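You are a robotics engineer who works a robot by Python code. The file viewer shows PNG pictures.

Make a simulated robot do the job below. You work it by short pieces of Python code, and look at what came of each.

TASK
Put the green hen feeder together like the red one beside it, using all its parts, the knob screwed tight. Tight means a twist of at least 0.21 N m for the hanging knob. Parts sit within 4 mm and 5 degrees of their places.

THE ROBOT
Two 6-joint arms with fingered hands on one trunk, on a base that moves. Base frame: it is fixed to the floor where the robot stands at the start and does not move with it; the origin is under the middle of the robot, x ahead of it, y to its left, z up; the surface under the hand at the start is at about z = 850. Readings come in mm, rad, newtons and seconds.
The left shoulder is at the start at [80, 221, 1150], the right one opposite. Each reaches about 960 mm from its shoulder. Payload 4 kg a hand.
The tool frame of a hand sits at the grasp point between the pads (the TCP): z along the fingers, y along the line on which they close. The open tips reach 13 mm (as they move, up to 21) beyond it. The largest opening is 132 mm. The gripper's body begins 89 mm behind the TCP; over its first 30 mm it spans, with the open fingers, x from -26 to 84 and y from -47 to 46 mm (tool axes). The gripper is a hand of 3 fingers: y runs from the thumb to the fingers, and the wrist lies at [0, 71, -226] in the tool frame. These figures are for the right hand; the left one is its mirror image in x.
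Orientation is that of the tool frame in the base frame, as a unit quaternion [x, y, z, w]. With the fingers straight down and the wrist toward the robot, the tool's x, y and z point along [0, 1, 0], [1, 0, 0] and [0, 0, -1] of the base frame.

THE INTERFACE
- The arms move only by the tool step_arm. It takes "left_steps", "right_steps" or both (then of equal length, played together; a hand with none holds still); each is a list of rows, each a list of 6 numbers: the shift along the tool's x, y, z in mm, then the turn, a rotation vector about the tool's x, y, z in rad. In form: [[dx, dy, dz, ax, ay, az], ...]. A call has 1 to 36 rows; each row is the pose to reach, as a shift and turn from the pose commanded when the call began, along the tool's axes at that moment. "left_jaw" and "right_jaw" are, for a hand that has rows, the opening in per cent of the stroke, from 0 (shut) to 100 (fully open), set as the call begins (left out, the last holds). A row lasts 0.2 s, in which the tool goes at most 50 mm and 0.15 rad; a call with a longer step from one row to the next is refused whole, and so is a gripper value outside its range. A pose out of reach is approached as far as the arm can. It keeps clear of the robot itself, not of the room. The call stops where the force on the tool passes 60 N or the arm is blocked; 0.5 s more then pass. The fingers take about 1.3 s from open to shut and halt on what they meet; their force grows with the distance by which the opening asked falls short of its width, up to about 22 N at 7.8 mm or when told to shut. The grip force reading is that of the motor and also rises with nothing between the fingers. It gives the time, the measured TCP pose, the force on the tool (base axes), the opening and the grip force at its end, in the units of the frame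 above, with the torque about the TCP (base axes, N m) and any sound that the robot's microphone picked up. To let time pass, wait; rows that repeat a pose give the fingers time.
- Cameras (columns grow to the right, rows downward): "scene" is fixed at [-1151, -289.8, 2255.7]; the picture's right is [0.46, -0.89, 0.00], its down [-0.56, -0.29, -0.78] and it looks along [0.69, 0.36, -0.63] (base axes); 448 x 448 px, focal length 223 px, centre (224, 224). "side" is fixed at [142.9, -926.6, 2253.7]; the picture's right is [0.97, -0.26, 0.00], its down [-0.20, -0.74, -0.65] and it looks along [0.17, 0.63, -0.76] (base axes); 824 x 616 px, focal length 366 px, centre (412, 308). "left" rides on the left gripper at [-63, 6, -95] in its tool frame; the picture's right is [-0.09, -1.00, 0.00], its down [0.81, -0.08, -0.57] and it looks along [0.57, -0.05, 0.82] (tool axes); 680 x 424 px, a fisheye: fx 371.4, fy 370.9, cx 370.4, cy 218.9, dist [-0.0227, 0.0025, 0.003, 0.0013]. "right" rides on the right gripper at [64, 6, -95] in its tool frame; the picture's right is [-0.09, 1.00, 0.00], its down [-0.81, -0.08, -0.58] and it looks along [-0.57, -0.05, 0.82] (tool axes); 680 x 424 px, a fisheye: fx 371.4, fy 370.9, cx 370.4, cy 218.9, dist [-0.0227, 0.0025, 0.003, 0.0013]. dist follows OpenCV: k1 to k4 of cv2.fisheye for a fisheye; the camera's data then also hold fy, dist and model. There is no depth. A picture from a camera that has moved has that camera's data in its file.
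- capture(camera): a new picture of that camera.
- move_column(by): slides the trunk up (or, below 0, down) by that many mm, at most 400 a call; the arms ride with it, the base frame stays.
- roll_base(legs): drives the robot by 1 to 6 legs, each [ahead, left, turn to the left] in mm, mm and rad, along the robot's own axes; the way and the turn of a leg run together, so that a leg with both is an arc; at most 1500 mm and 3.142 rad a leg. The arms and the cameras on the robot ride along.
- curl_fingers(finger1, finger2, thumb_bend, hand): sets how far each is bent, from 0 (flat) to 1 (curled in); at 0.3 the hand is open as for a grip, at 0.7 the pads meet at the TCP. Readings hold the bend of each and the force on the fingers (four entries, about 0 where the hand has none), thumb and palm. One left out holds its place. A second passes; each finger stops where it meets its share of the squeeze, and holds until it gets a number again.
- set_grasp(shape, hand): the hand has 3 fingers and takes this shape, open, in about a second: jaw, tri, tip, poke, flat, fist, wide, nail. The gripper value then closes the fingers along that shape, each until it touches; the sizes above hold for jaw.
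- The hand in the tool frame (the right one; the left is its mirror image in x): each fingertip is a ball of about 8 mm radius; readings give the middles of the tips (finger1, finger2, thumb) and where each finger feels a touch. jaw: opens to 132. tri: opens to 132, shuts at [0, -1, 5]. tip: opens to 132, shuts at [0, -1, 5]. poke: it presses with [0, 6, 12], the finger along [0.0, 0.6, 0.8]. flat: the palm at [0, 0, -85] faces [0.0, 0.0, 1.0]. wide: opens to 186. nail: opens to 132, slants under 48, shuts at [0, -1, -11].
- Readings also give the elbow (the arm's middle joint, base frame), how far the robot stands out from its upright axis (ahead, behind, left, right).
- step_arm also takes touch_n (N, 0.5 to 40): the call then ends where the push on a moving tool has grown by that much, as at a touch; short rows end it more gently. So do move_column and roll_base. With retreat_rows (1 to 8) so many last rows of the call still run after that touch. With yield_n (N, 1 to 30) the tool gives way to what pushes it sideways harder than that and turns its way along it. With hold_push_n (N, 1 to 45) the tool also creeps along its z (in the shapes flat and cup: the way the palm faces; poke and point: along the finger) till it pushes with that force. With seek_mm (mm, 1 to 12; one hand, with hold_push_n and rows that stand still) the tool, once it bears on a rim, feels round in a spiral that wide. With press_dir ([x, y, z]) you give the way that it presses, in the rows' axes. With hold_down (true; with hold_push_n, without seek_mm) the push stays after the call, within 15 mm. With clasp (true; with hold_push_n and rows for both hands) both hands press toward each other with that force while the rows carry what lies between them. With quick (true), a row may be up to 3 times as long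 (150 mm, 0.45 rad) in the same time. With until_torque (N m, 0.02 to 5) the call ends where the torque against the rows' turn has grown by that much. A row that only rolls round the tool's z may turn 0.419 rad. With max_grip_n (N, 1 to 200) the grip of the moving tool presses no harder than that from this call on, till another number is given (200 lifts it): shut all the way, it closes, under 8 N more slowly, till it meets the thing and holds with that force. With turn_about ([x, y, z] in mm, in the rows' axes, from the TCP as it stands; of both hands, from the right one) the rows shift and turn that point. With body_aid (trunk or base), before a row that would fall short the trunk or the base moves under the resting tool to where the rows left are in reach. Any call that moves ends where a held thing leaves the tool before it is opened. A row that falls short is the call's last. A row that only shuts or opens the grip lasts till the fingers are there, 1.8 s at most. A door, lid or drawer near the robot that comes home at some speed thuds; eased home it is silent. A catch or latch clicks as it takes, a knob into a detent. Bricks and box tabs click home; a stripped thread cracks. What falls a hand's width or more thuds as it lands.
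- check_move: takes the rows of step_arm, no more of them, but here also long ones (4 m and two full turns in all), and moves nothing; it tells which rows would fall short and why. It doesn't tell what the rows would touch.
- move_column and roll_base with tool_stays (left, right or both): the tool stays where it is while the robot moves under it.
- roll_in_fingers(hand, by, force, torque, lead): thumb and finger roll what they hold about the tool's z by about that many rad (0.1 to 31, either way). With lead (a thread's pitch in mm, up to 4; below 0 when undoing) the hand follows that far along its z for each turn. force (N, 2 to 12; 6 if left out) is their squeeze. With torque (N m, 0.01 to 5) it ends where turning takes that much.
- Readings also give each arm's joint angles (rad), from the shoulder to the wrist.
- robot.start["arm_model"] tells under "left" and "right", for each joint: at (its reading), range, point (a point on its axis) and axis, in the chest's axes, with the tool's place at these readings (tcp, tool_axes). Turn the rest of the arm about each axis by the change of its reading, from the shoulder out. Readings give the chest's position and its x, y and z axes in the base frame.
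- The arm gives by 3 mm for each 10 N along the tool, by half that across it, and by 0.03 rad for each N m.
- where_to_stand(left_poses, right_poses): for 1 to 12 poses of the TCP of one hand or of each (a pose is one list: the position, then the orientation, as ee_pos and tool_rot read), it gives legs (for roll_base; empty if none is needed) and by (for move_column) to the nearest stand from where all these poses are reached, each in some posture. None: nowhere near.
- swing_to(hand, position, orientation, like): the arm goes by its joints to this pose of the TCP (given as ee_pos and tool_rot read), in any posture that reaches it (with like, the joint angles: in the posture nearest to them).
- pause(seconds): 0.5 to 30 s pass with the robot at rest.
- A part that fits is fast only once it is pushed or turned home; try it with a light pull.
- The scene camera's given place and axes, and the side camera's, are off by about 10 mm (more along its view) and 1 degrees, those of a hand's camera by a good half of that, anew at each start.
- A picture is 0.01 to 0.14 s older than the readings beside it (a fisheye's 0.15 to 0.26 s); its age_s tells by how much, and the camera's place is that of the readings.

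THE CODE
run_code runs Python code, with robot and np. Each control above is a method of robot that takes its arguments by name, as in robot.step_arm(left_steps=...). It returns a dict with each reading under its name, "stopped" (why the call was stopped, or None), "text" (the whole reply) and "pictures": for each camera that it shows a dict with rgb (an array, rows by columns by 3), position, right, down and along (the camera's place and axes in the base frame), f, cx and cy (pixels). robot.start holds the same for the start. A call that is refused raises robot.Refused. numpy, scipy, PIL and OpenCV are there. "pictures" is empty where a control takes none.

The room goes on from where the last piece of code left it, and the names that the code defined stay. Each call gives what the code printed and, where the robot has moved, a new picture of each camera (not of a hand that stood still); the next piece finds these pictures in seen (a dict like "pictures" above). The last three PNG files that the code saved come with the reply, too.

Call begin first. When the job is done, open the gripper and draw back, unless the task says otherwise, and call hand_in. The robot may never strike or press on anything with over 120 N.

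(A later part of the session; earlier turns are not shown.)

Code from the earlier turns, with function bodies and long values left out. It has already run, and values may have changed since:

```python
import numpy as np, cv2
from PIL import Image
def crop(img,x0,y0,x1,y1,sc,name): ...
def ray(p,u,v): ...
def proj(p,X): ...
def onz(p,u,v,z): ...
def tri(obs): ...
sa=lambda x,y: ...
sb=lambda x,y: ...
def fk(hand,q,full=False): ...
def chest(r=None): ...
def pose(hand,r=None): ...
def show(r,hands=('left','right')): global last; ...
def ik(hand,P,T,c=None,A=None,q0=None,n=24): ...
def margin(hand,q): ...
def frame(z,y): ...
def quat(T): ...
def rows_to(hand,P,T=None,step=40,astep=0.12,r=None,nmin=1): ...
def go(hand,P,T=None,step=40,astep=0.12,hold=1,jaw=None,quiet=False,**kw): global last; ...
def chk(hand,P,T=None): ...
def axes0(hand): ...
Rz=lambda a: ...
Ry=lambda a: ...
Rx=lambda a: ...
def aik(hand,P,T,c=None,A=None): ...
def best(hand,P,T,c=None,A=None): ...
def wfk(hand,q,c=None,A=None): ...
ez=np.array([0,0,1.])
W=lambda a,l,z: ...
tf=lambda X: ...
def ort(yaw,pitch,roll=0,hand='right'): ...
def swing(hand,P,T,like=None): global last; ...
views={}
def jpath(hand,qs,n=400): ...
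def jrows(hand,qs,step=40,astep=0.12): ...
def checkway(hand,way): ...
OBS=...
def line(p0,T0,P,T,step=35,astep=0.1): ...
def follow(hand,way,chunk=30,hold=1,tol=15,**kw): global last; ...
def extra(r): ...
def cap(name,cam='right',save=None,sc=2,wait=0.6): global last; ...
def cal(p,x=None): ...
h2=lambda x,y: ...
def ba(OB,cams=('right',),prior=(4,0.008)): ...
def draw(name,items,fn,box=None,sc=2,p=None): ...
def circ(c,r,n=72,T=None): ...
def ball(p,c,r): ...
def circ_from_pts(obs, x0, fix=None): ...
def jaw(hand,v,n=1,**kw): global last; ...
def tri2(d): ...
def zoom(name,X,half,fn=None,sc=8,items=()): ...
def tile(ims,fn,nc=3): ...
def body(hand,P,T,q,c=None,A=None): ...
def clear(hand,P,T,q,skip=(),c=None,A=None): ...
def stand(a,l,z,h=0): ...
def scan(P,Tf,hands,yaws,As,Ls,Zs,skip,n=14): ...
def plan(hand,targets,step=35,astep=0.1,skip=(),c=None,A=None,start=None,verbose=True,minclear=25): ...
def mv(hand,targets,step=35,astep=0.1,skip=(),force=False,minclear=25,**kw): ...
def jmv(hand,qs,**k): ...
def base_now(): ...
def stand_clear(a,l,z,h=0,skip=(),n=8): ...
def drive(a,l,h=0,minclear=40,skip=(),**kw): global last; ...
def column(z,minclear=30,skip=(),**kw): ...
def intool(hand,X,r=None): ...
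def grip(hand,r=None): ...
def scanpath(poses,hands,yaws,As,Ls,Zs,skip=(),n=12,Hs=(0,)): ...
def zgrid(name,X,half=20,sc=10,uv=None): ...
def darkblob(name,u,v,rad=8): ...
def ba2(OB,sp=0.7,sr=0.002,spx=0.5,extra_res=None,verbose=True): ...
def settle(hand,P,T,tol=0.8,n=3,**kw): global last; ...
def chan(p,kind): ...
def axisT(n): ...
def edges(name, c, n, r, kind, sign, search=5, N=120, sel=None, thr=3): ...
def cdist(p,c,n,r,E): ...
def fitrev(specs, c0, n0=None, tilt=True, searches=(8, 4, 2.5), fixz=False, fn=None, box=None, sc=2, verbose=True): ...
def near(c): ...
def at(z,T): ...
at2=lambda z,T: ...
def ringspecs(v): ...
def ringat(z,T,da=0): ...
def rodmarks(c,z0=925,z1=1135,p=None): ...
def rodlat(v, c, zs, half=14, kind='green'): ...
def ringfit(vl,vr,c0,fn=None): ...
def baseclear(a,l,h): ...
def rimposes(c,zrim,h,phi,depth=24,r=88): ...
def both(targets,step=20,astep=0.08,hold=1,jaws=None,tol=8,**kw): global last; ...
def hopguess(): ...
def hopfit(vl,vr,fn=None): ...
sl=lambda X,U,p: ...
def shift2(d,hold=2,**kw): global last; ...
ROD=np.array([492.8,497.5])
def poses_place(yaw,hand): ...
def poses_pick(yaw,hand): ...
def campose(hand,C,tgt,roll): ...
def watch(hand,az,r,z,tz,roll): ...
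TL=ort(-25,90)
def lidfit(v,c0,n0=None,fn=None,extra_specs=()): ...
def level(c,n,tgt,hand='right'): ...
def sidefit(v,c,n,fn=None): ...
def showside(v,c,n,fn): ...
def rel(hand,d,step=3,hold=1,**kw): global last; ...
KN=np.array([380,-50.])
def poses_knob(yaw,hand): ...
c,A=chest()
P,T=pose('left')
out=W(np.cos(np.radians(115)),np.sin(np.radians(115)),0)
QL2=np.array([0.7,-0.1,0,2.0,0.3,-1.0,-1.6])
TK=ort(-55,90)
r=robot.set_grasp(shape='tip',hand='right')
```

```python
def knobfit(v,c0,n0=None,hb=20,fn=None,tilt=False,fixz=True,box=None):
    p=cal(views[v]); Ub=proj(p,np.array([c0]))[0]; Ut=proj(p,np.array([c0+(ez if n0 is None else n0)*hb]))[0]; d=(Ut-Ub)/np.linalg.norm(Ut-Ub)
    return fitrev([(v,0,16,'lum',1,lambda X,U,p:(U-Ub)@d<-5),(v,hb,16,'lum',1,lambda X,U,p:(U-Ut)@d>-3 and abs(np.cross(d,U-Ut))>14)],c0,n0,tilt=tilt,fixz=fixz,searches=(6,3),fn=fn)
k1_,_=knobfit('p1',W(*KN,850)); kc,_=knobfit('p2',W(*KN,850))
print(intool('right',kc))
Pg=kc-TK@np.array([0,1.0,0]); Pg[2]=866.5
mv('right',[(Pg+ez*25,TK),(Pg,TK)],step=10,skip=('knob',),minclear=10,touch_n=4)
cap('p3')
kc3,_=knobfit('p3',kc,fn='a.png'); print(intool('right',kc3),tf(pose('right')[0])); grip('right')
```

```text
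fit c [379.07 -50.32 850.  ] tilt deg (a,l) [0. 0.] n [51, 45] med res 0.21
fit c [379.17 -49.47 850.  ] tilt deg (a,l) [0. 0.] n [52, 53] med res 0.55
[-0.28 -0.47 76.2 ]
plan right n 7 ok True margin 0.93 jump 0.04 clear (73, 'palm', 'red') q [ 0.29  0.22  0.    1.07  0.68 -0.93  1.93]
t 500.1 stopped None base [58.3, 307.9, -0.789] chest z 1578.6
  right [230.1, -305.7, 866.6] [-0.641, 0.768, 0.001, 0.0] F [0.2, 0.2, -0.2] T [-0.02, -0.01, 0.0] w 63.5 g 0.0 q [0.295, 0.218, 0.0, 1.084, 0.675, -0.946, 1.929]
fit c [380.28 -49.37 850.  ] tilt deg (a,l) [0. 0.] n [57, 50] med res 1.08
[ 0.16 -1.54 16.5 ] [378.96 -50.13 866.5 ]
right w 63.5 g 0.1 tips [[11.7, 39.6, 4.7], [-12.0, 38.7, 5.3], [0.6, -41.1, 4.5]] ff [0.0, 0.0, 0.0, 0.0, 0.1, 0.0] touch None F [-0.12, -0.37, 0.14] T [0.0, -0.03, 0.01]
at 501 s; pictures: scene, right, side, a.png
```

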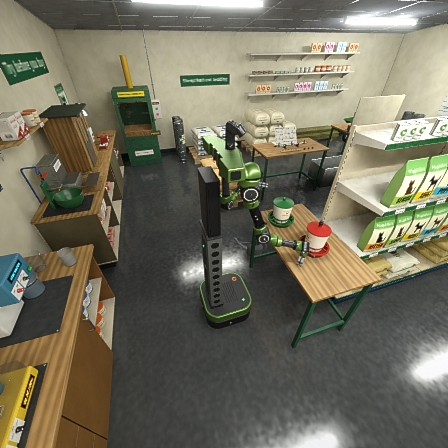

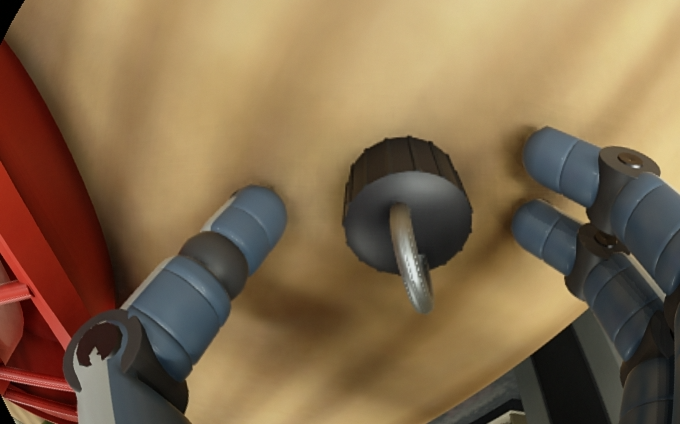

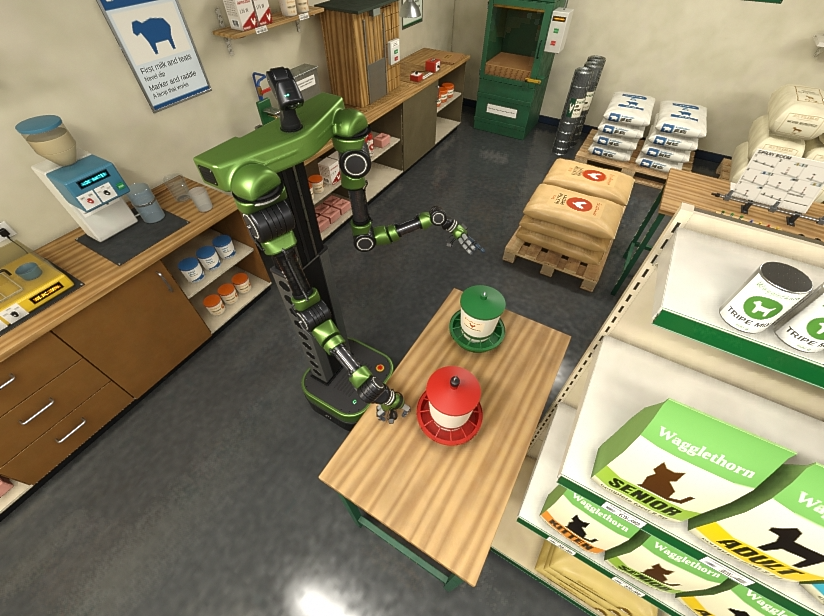

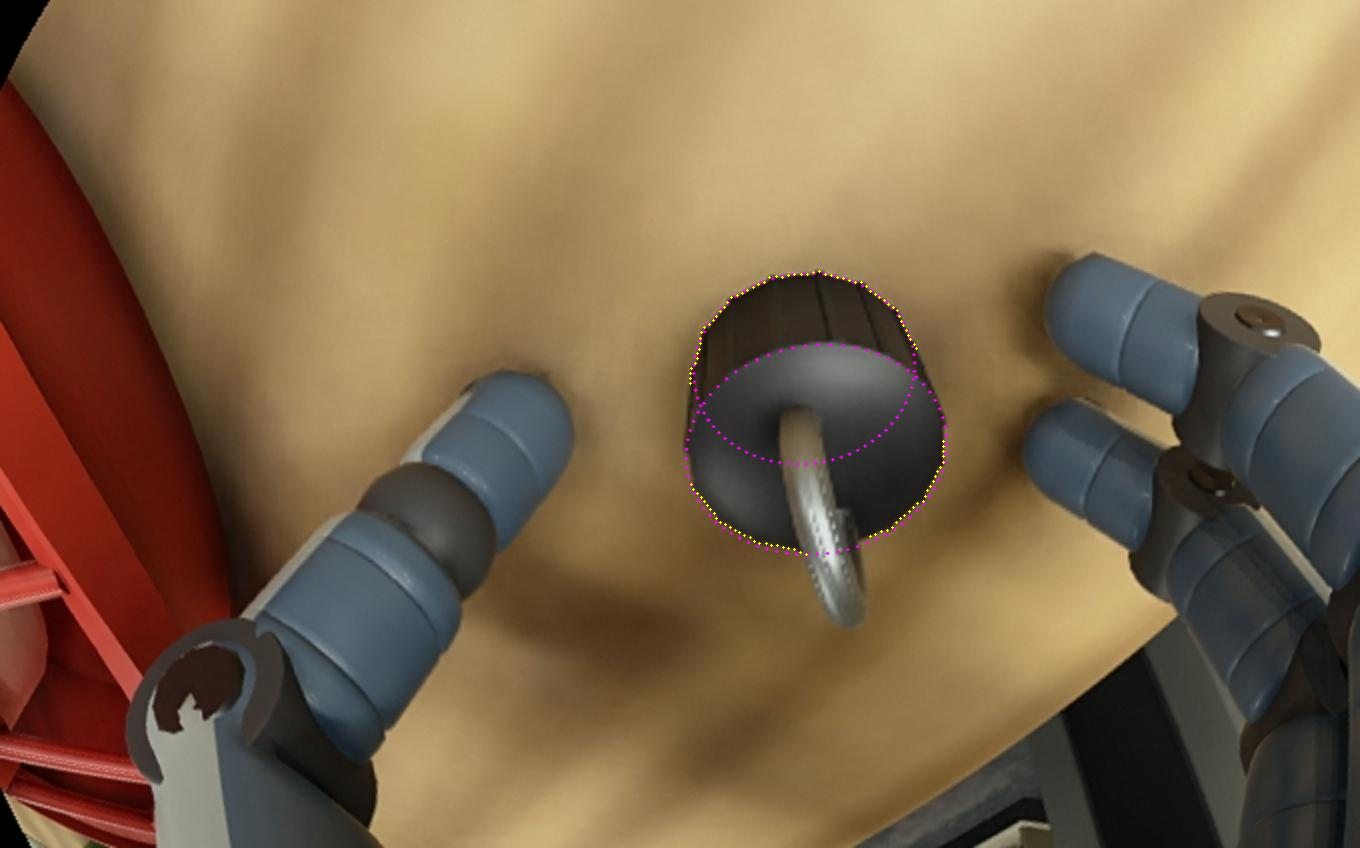

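```python
last=robot.step_arm(right_steps=[[0,-2.2,0,0,0,0]]*3)
jaw('right',34,n=2)
jaw('right',0,n=1,max_grip_n=10)
last=robot.pause(seconds=0.8); grip('right')
cap('p4',wait=0)
rel('right',ez*32,step=8)
cap('p5',save='a.png'); grip('right')
```

```text
right jaw 34 w 44.8 g 0.0 tips [[11.5, 29.4, 4.5], [-12.0, 29.9, 4.0], [0.6, -31.1, 4.4]] ff [0.1, 0.0, 0.0, 0.0, 0.1, 0.0] bend [0.57, 0.57, 0.56] F [-0.2, 0.2, -0.2] ["right joints allow a turn about the tool's z of: [0.698, -1.396]"]
right jaw 0 w 23.3 g 7.3 tips [[11.7, 18.1, 4.5], [-12.2, 19.6, 6.0], [-0.3, -20.3, 4.3]] ff [1.9, 4.5, 0.1, 0.0, 6.8, 0.1] bend [0.64, 0.62, 0.63] F [-0.4, -0.1, 0.7] ["right joints allow a turn about the tool's z of: [0.698, -1.396]"]
right w 23.2 g 9.6 tips [[11.7, 18.1, 4.5], [-12.2, 19.6, 6.0], [-0.3, -20.3, 4.3]] ff [3.0, 5.2, 0.1, 0.0, 8.1, 0.1] touch [[8.0, 12.9, 4.9], [-9.8, 14.1, 4.9], [-0.9, -13.9, 4.3]] F [-0.29, -0.11, 0.25] T [0.01, 0.01, -0.01]
t 506.5 stopped None base [58.3, 307.9, -0.789] chest z 1578.6
  right [232.4, -306.6, 897.8] [-0.641, 0.768, 0.0, -0.001] F [0.1, 0.3, -0.6] T [0.02, 0.0, 0.0] w 23.0 g 10.0 q [0.29, 0.188, 0.0, 1.216, 0.632, -1.025, 2.009]
[381.57 -49.19 897.8 ] []
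right w 23.0 g 9.3 tips [[11.7, 18.1, 4.5], [-12.2, 19.6, 6.0], [-0.3, -20.3, 4.3]] ff [3.3, 5.5, 0.0, 0.1, 8.9, 0.0] touch [[8.2, 13.0, 4.3], [-10.6, 14.2, 4.7], [-1.5, -14.5, 3.8]] F [0.24, -0.09, -0.04] T [0.03, 0.01, 0.0]
at 507 s; pictures: scene, right, side, a.png
```

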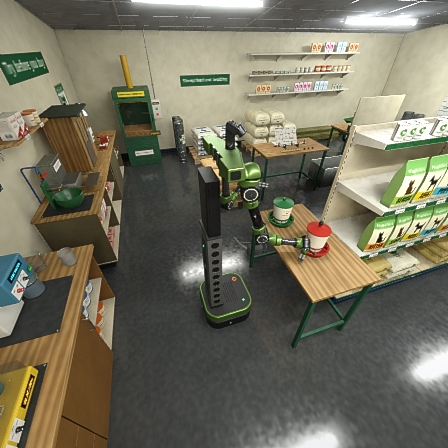

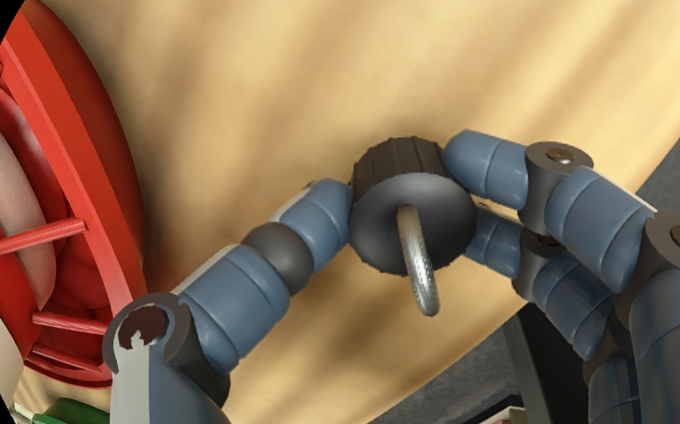

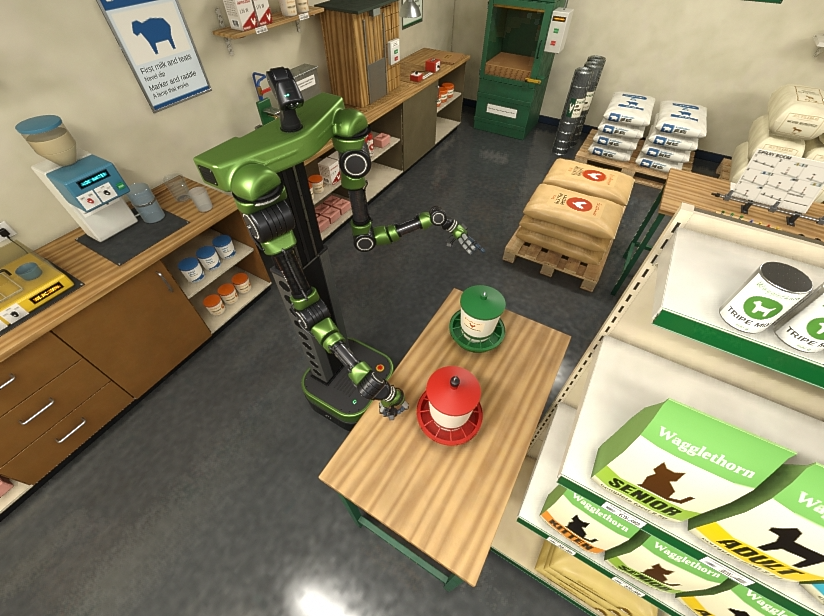

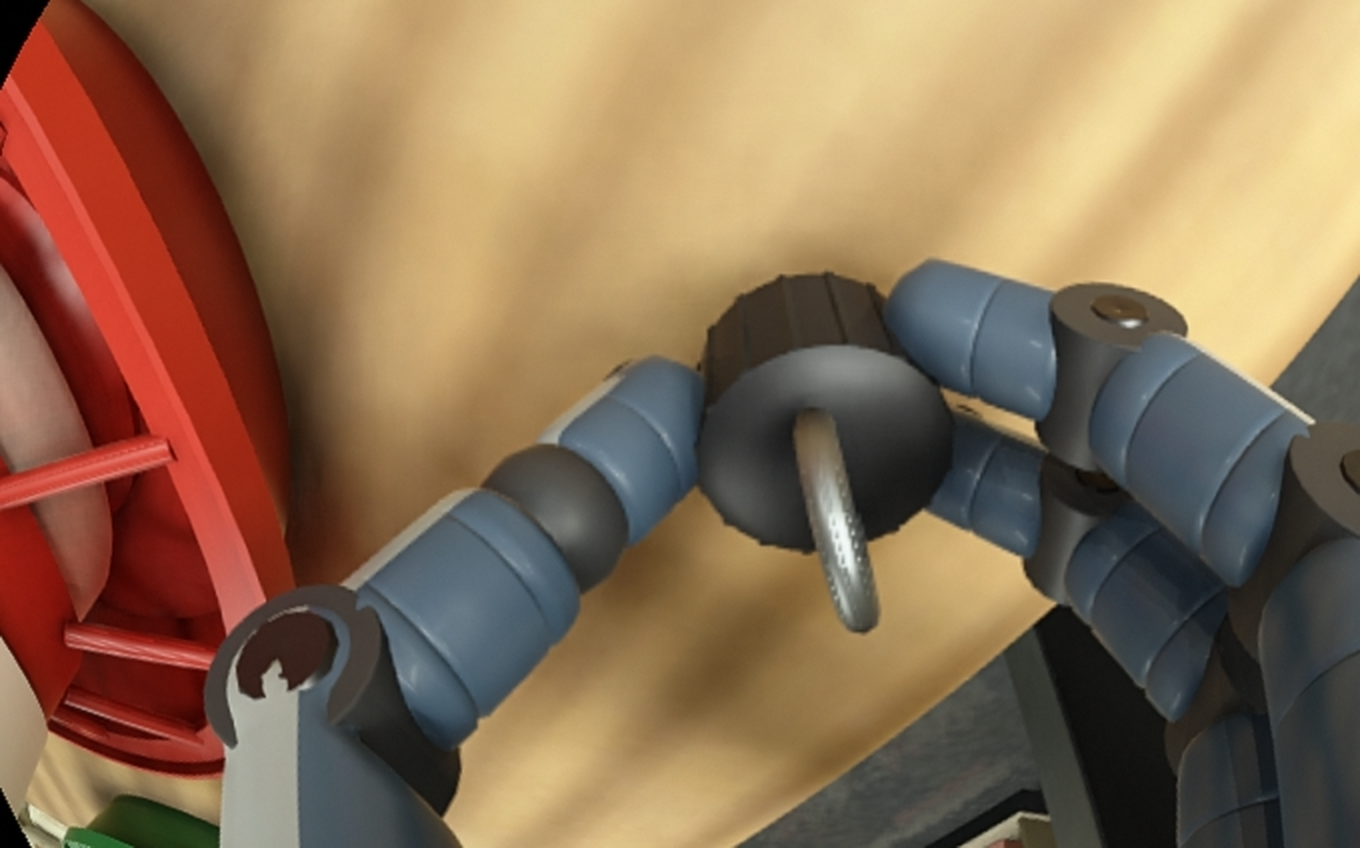

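```python
OBS.pop('knob')
mv('right',[(W(350,-55,1000),TK),(W(350,-50,1150),TK),(W(400,130,1210),ort(-35,90))],step=25,minclear=50)
grip('right')
drive(-200,450,0,minclear=60)
TS=ort(-12,90)
mv('right',[(W(*ROD,1200),TS)],step=20,astep=0.06,minclear=60)
grip('right'); print(extra(last))
for az in (180,170,110,100,90):
  for roll in (135,180):
    P,T=watch('left',az,240,1130,1145,roll); q,m=best('left',P,T); print(az,roll,tf(P).round(),q,round(m,2))
```

```text
plan right n 20 ok True margin 0.26 jump 0.10 clear (78, 'palm', 'red') q [-0.08  0.38  0.    1.89  0.53 -1.75  2.5 ]
t 512.2 stopped None base [58.3, 307.9, -0.789] chest z 1580.2
  right [374.2, -194.1, 1209.1] [0.761, -0.649, 0.001, 0.001] F [0.2, -0.3, 0.9] T [0.01, -0.03, 0.02] w 23.0 g 10.0 q [-0.08, 0.37, 0.0, 1.906, 0.522, -1.749, 2.505]
right w 23.0 g 10.0 tips [[12.2, 17.1, 4.3], [-11.7, 20.5, 5.3], [-0.3, -20.3, 4.3]] ff [3.3, 6.4, 0.0, 0.0, 9.7, 0.0] touch [[8.5, 11.4, 4.9], [-9.9, 13.6, 4.9], [-1.1, -14.3, 3.6]] F [0.2, -0.3, 0.9] T [0.01, -0.03, 0.02]
{'left': ((184, 'cam', 'green'), array([ 345.,  880., 1177.])), 'right': ((147, 'cam', 'redknob'), array([ 374.,  323., 1214.]))}
t 514.4 stopped None base [178.5, 457.4, -0.791] chest z 1579.3
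  left [874.4, 369.9, 1172.9] [0.78, -0.18, 0.387, 0.458] F [-0.8, -1.2, -1.0] T [-0.02, 0.0, 0.01] w 131.7 g 0.0 q [0.705, -0.105, 0.0, 2.007, 0.309, -1.002, -1.606]
  right [498.3, -42.4, 1209.5] [0.76, -0.65, 0.001, 0.001] F [-0.1, 0.6, -0.4] T [-0.01, -0.03, 0.01] w 23.0 g 9.8 q [-0.08, 0.368, 0.0, 1.908, 0.522, -1.749, 2.505]
(array([-201.07,  447.94]), 0.0030000000000000027) []
plan right n 11 ok True margin 0.28 jump 0.10 clear (133, 'cam', 'rod') q [-0.32  0.8   0.    1.12  0.59 -1.52  2.19]
t 517.4 stopped None base [178.4, 457.3, -0.793] chest z 1578.4
  right [699.5, -2.2, 1198.2] [0.877, -0.481, 0.001, 0.0] F [-0.7, 0.9, -0.4] T [-0.02, -0.02, 0.0] w 23.0 g 9.9 q [-0.321, 0.778, 0.0, 1.159, 0.588, -1.536, 2.203]
right w 23.0 g 9.9 tips [[12.2, 17.1, 4.3], [-11.7, 20.5, 5.3], [-0.3, -20.3, 4.3]] ff [3.5, 6.5, 0.0, 0.0, 9.6, 0.0] touch [[8.9, 11.5, 5.6], [-10.2, 14.4, 5.2], [-0.7, -13.4, 4.0]] F [-0.7, 0.9, -0.4] T [-0.02, -0.02, 0.0]
["right joints allow a turn about the tool's z of: [0.698, -1.047]"]
180 135 [ 367.  496. 1135.] [-0.44 -0.15  0.    2.   -0.52 -1.21 -0.49] 0.56
180 180 [ 367.  498. 1135.] [-0.7  -0.    0.    1.81 -1.2  -1.54 -0.7 ] 0.46
170 135 [ 368.  518. 1135.] [-0.26 -0.18  0.    2.03 -0.28 -1.08 -0.83] 0.54
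170 180 [ 369.  520. 1135.] [-0.58 -0.11  0.    1.92 -1.11 -1.29 -0.82] 0.65
110 135 [ 448.  615. 1135.] [ 0.26  0.49  0.    1.18  0.77 -1.39 -2.46] 0.54
110 180 [ 450.  616. 1135.] [ 0.24  0.18  0.    1.58 -2.24  0.88  0.17] 0.62
100 135 [ 469.  621. 1135.] [ 0.25  0.7   0.    0.81 -2.33  1.4   0.45] 0.53
100 180 [ 471.  622. 1135.] [ 0.26  0.34  0.    1.37 -2.09  1.01 -0.03] 0.77
90 135 [ 491.  623. 1135.] None -9
90 180 [ 493.  623. 1135.] [ 0.27  0.52  0.    1.09 -1.98  1.13 -0.22] 0.88
at 517 s; pictures: scene, right, left, side
```

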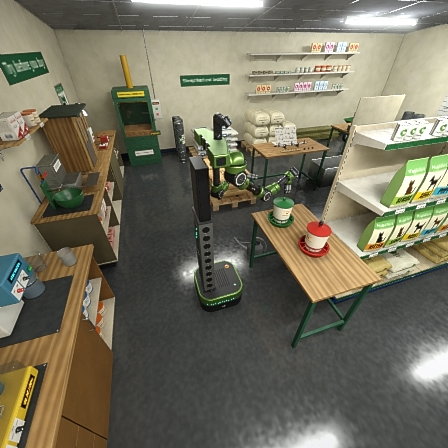

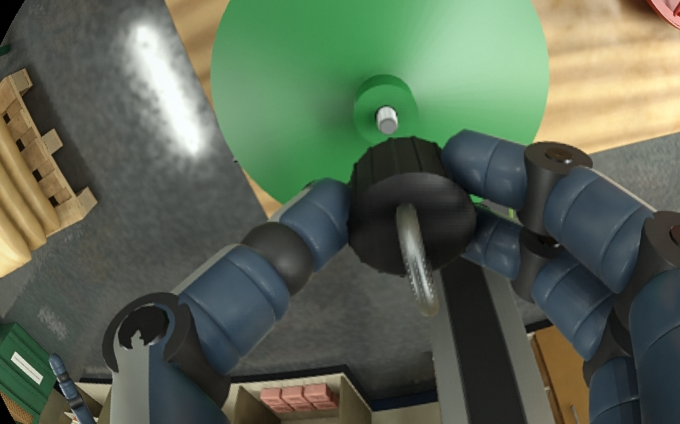

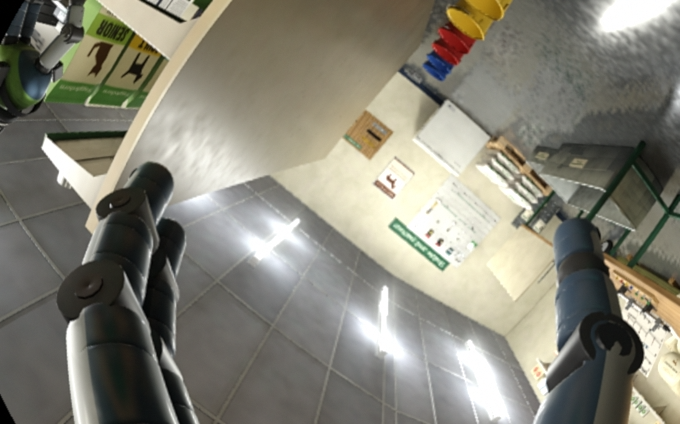

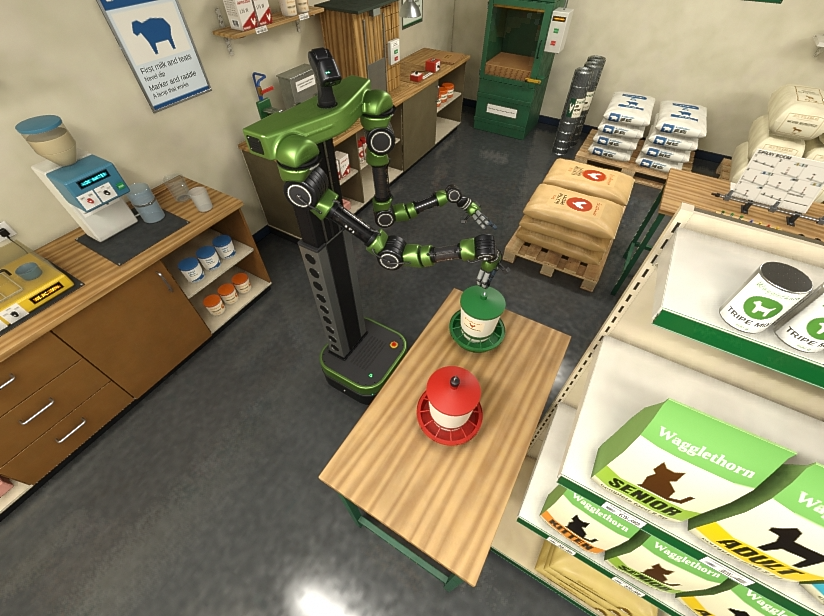

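```python
def fingerclear(hand,P,T,op=132):
    sx=1 if hand=='right' else -1; y=op/2+8; out=1e9
    for pt in [(12,y,5),(-12,y,5),(0,-y,5),(12,y+3,-45),(-12,y+3,-45),(0,-y-3,-45)]:
        a,l,z=tf(P+T@(np.array(pt)*[sx,1,1]))
        for k,(oa,ol,orad,z0,z1) in OBS.items():
            out=min(out,np.hypot(max(0,np.hypot(a-oa,l-ol)-orad),max(0,z-z1,z0-z))-11)
    return round(out)
for az,roll in ((165,160),(140,160),(120,155),(105,150),(100,150),(100,140)):
    P,T=watch('left',az,250,1128,1145,roll); print(az,roll,tf(P).round(),aik('left',P,T),fingerclear('left',P,T),clear('left',P,T,best('left',P,T)[0]))
```

```text
165 160 [ 361.  532. 1133.] [array([-0.37, -0.2 ,  0.  ,  2.04, -0.67, -1.08, -0.92]), array([-0.37, -0.2 ,  0.  ,  2.04,  2.47,  1.08,  2.22])] 37 (125, 'cam', 'green')
140 160 [ 388.  585. 1133.] [array([ 0.07, -0.1 ,  0.  ,  1.95,  0.19, -0.86, -1.92]), array([ 0.07, -0.1 ,  0.  ,  1.95, -2.95,  0.86,  1.22])] 37 (125, 'cam', 'green')
120 155 [ 424.  615. 1133.] [array([ 0.25,  0.19,  0.  ,  1.63,  0.67, -1.11, -2.45]), array([ 0.25,  0.19,  0.  ,  1.63, -2.47,  1.11,  0.69])] 35 (125, 'cam', 'green')
105 150 [ 457.  629. 1133.] [array([ 0.28,  0.47,  0.  ,  1.22,  0.83, -1.29, -2.7 ]), array([ 0.28,  0.47,  0.  ,  1.22, -2.31,  1.29,  0.44])] 33 (124, 'palm', 'green')
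100 150 [ 468.  631. 1133.] [array([ 0.27,  0.56,  0.  ,  1.07,  0.86, -1.31, -2.81]), array([ 0.27,  0.56,  0.  ,  1.07, -2.28,  1.31,  0.33])] 33 (124, 'palm', 'green')
100 140 [ 468.  631. 1134.] [array([ 0.27,  0.65,  0.  ,  0.9 ,  0.83, -1.38, -2.74]), array([ 0.27,  0.65,  0.  ,  0.9 , -2.31,  1.38,  0.41])] 29 (121, 'palm', 'green')
at 517 s; pictures: none, as the robot has not moved
```

```python
P,T=watch('left',105,340,1128,1145,150); q=[q for q in aik('left',P,T) if q[5]<0][0]; print(q)
jmv('left',[q],minclear=60)
mv('left',[watch('left',100,250,1128,1145,150)],step=20,minclear=60)
mv('right',[(W(*ROD,1168),TS)],step=8,skip=('rod',),minclear=40,touch_n=2.5)
cap('q1','left'); cap('q2','right',wait=0)
crop(views['q1']['rgb'],290,140,450,300,6,'a.png'); crop(views['q2']['rgb'],320,80,500,330,4,'b.png')
```

```text
[ 0.44  0.49  0.    1.18  0.86 -1.4  -2.82]
jmv n 14 clear (206, 'palm', 'green') min tcp z 1117 end [ 434.69  715.73 1130.98]
t 520.8 stopped None base [178.4, 457.3, -0.793] chest z 1578.7
  left [815.4, 192.9, 1130.3] [-0.488, 0.7, -0.06, -0.518] F [0.3, 0.2, -1.1] T [-0.05, 0.04, -0.02] w 131.7 g 0.0 q [0.438, 0.476, 0.0, 1.216, 0.855, -1.401, -2.812]
plan left n 5 ok True margin 0.19 jump 0.04 clear (124, 'palm', 'green') q [ 0.27  0.55  0.    1.08  0.86 -1.31 -2.8 ]
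t 522.4 stopped None base [178.4, 457.3, -0.793] chest z 1579.6
  left [776.7, 103.9, 1135.3] [-0.452, 0.719, -0.034, -0.526] F [0.3, 0.7, -0.4] T [0.02, 0.03, 0.0] w 131.7 g 0.0 q [0.269, 0.55, 0.0, 1.1, 0.855, -1.323, -2.789]
plan right n 4 ok True margin 0.50 jump 0.04 clear (129, 'cam', 'green') q [-0.32  0.77  0.    1.08  0.59 -1.46  2.16]
t 524.4 stopped None base [178.4, 457.3, -0.793] chest z 1579.7
  right [699.6, -3.6, 1170.4] [0.877, -0.481, 0.001, -0.001] F [0.4, -0.2, -0.2] T [-0.03, 0.02, -0.01] w 23.4 g 9.9 q [-0.321, 0.761, 0.0, 1.11, 0.592, -1.48, 2.164]
at 525 s; pictures: scene, right, left, side, a.png, b.png
```

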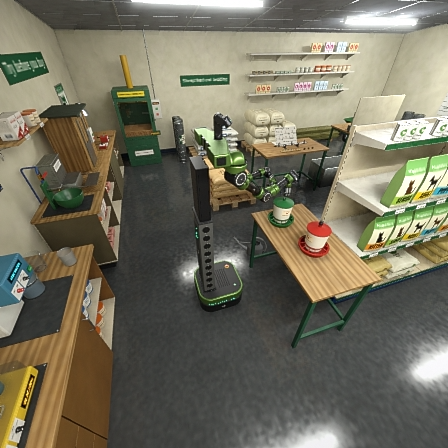

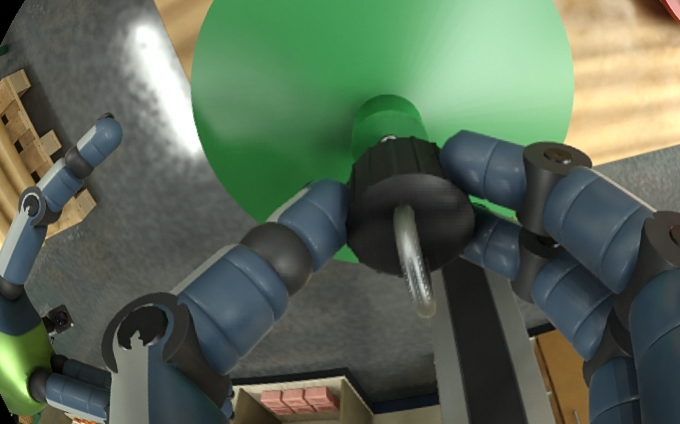

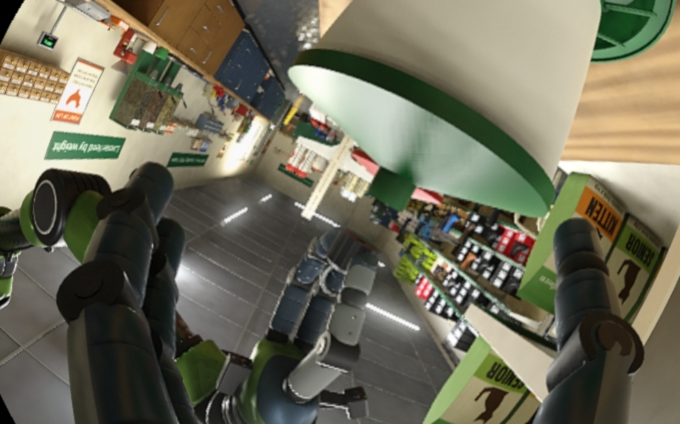

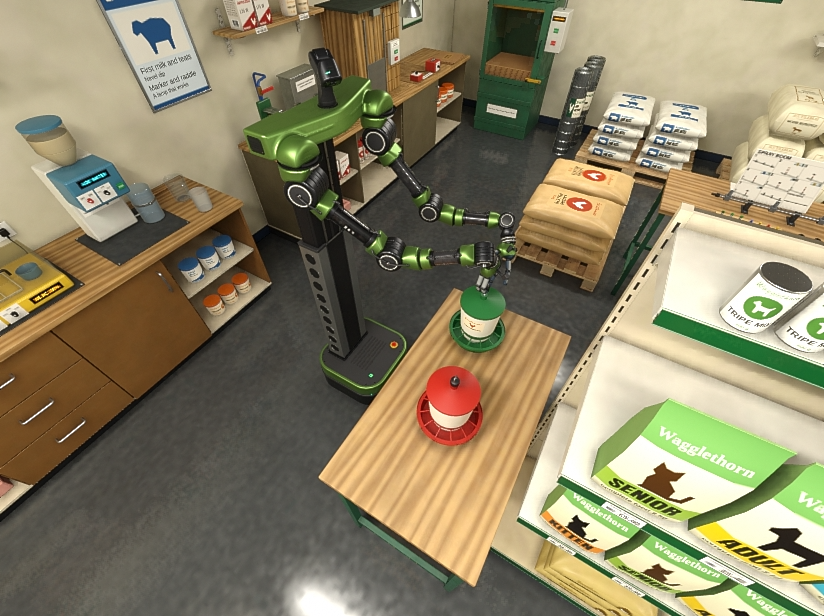

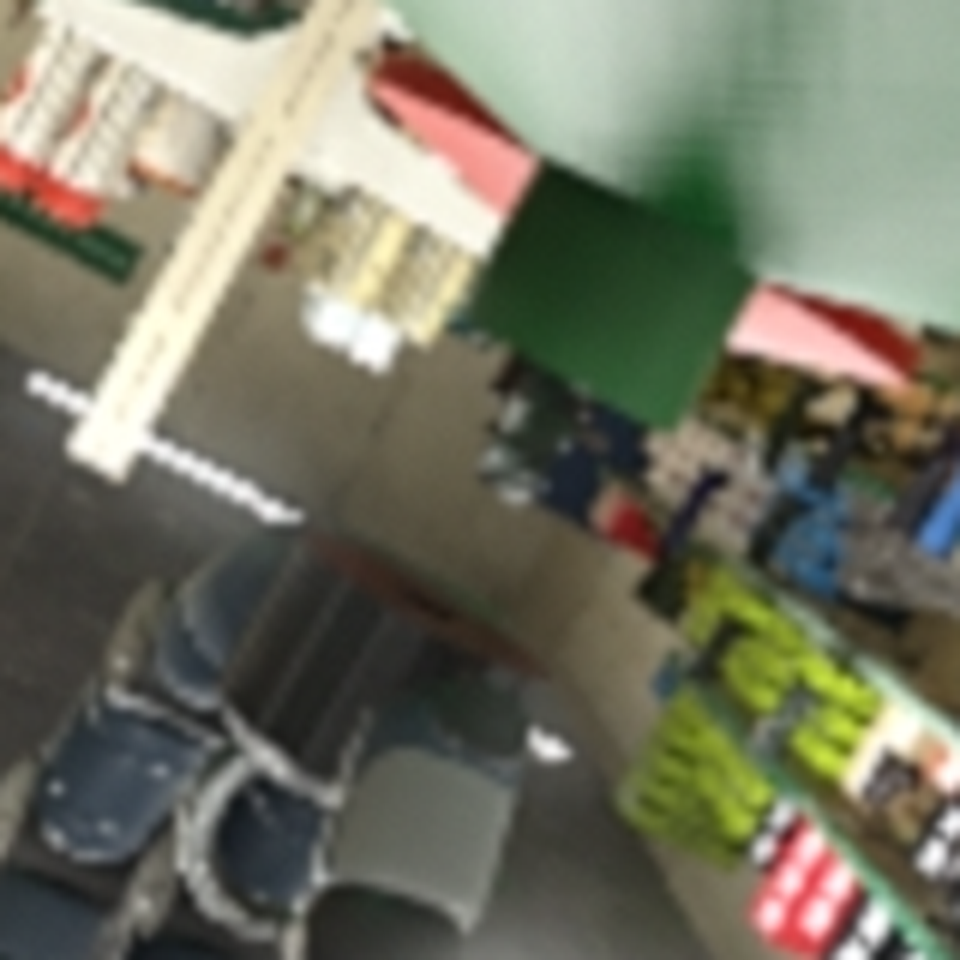

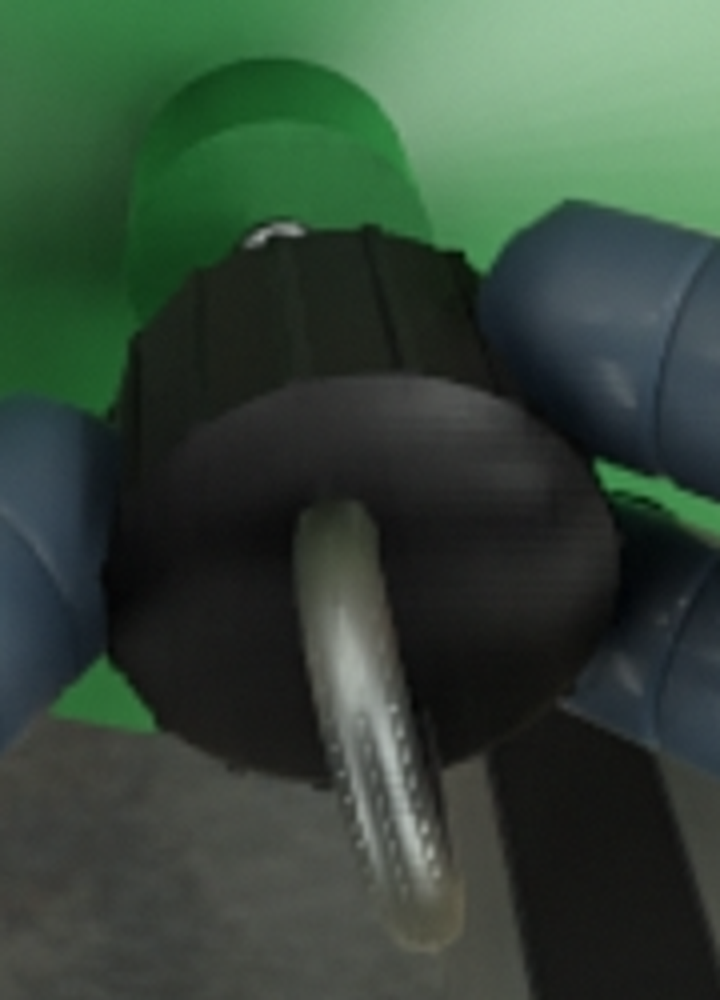

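```python
def rect(v,c,fn=None,half=(40,40),sc=12,marks=(),gain=1.0,ticks=True):
    p=cal(views[v]); d=np.cross(c-p['position'],ez); d/=np.linalg.norm(d)
    xs=np.arange(-half[0],half[0],1/sc); zs=np.arange(half[1],-half[1],-1/sc); X=c+xs[None,:,None]*d+zs[:,None,None]*ez
    U=proj(p,X.reshape(-1,3)).reshape(len(zs),len(xs),2).astype(np.float32)
    im=cv2.remap(np.ascontiguousarray(p['rgb']),U[...,0],U[...,1],cv2.INTER_CUBIC)
    im=(255*(im/255.)**(1/gain)).astype(np.uint8); nrm=np.cross(d,ez)
    for Xs,col in marks:
        for x in Xs:
            rr=x-p['position']; y=p['position']+rr*((c-p['position'])@nrm)/(rr@nrm)-c
            cv2.circle(im,(int(round((y@d+half[0])*sc)),int(round((half[1]-y[2])*sc))),1,col,-1)
    if ticks:
        for x in range(-int(half[0]//5)*5,int(half[0])+1,5): cv2.line(im,(int((x+half[0])*sc),0),(int((x+half[0])*sc),20 if x else 40),(255,255,0),1)
        for z in range(int(np.ceil((c[2]-half[1])/5)*5),int(c[2]+half[1]),5):
            y=int((half[1]-(z-c[2]))*sc); cv2.line(im,(0,y),(15,y),(255,255,0),1); cv2.putText(im,str(z),(18,y+4),0,0.4,(255,255,0),1)
    if fn: Image.fromarray(im).save(fn)
    print('right dir',tf(d)); return im
def hubfit(v,fn=None):
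    return fitrev([(v,-43.3,96,'green',-1,lambda X,U,p:U[1]<150 and (U[1]<125 or U[0]<300)),(v,0,14,'lum',0,lambda X,U,p:U[1]<135),(v,-18.5,14,'lum',1,lambda X,U,p:U[1]<118)],W(*ROD,1124),searches=(6,3),tilt=False,fn=fn)
def heldknob(v,fn=None,x0=(0,0.5,16.5)):
    P,T=views[v]['tool']; c0=P+T@np.array(x0)
    return fitrev([(v,0,16,'lum',1,lambda X,U,p:U[1]<160 and U[0]<440),(v,20,16,'lum',0,lambda X,U,p:(U[1]<190 and 370<U[0]<450) or (U[1]>250 and not 405<U[0]<435 and U[0]<455))],c0,-T[:,2],tilt=False,searches=(5,3),fn=fn)
hc,_=hubfit('q2','b.png'); kc,_=heldknob('q2','c.png')
print('hub',intool('right',hc),'knob',intool('right',kc),'knob-hub',tf(kc-hc))
rect('q1',W(*ROD,1145),'a.png',gain=1.5,marks=[(circ(hc,14,60),(255,0,255)),(circ(kc,16,60),(0,255,255)),(circ(kc+ez*20,16,60),(0,255,255)),(circ(W(*ROD,1138),3,20),(255,0,0))]);
```

```text
fit c [ 494.09  498.02 1123.81] tilt deg (a,l) [0. 0.] n [27, 32, 43] med res 0.35
fit c [ 493.35  495.28 1154.09] tilt deg (a,l) [-0.08 -0.14] n [26, 48] med res 0.46
hub [ 0.68 -1.82 46.6 ] knob [ 0.54  0.93 16.31] knob-hub [-0.74 -2.74 30.28]
right dir [-0.98 -0.17  0.  ]
at 525 s; pictures: b.png, c.png, a.png
```

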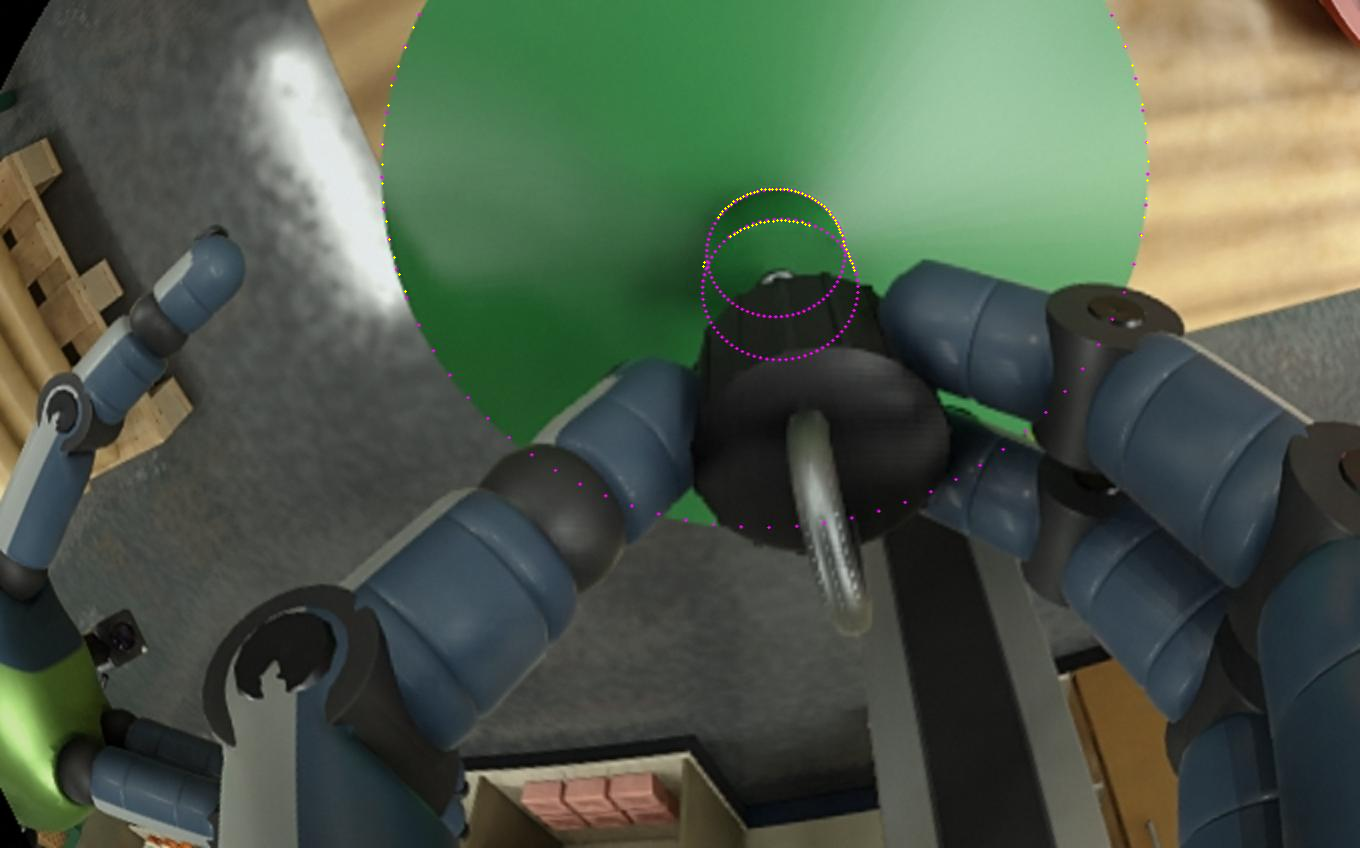

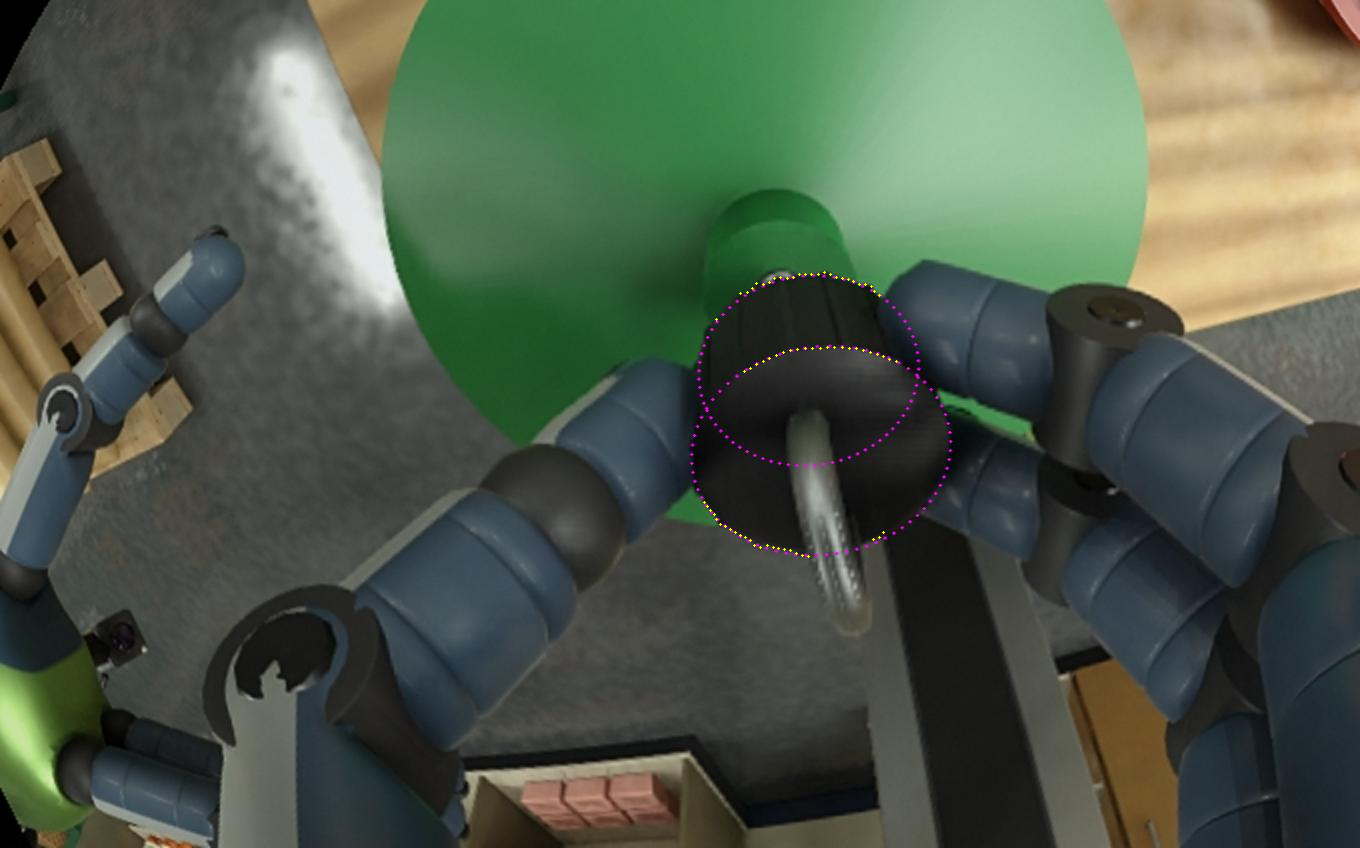

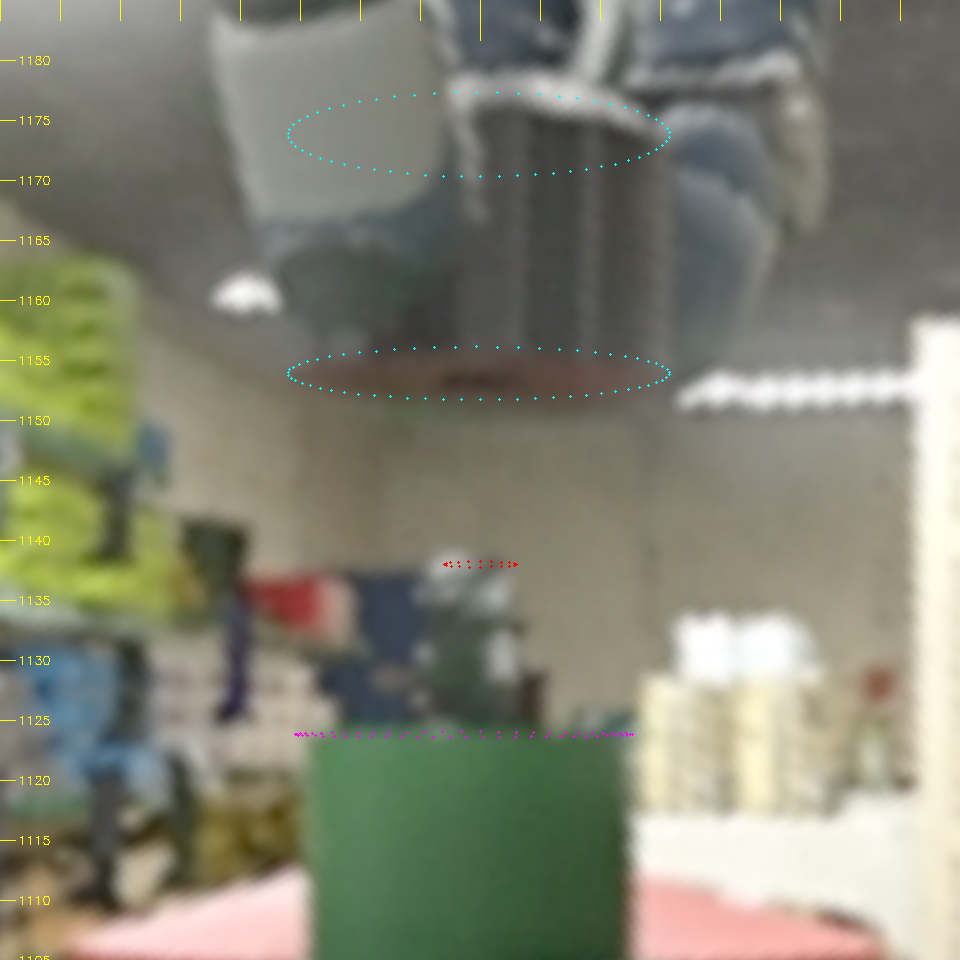

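```python
rel('right',W(0.5,2.7,0),step=3,hold=1)
rel('right',-ez*12,step=3,touch_n=2.5)
cap('q3','left'); cap('q4','right',wait=0)
def hubfit(v,fn=None,top=True):
    p=cal(views[v]); ub=proj(p,np.array([W(*ROD,1105.5)]))[0]; ut=proj(p,np.array([W(*ROD,1124)]))[0]
    sp=[(v,-43.3,96,'green',-1,lambda X,U,p:U[1]<150 and (U[1]<125 or U[0]<300)),(v,-18.5,14,'lum',1,lambda X,U,p:U[1]<ub[1]-10 and U[1]<133)]
    if top: sp.append((v,0,14,'lum',0,lambda X,U,p:U[1]<134))
    return fitrev(sp,W(*ROD,1124),searches=(6,3),tilt=False,fn=fn)
hc,_=hubfit('q4','b.png'); kc,_=heldknob('q4')
print('hub',intool('right',hc),'knob',intool('right',kc),'knob-hub',tf(kc-hc))
rect('q3',W(*ROD,1140),'a.png',half=(30,30),sc=16,gain=1.5,marks=[(circ(hc,14,60),(255,0,255)),(circ(kc,16,60),(0,255,255)),(circ(kc+ez*20,16,60),(0,255,255))]);
```

```text
t 526.3 stopped None base [178.4, 457.3, -0.793] chest z 1579.6
  right [701.6, -1.3, 1170.9] [0.877, -0.481, 0.001, -0.001] F [0.6, -0.1, -1.3] T [0.01, 0.0, 0.01] w 23.4 g 10.0 q [-0.325, 0.763, 0.0, 1.107, 0.59, -1.477, 2.166]
[ 492.75  499.44 1170.9 ] []
t 527.6 stopped None base [178.4, 457.3, -0.793] chest z 1579.7
  right [701.4, -3.6, 1159.2] [0.877, -0.481, 0.001, -0.001] F [0.2, 0.1, -0.2] T [0.02, 0.0, -0.03] w 23.4 g 10.2 q [-0.323, 0.757, 0.0, 1.082, 0.592, -1.452, 2.15]
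[ 494.25  497.69 1159.2 ] []
fit c [ 492.11  497.6  1123.13] tilt deg (a,l) [0. 0.] n [26, 42, 9] med res 0.29
fit c [ 495.56  496.55 1145.13] tilt deg (a,l) [-0.08 -0.14] n [6, 27] med res 0.25
hub [-2.1   0.63 36.06] knob [ 1.51  0.88 14.07] knob-hub [ 3.45 -1.05 21.99]
right dir [-0.98 -0.17  0.  ]
at 528 s; pictures: scene, right, side, b.png, a.png
```

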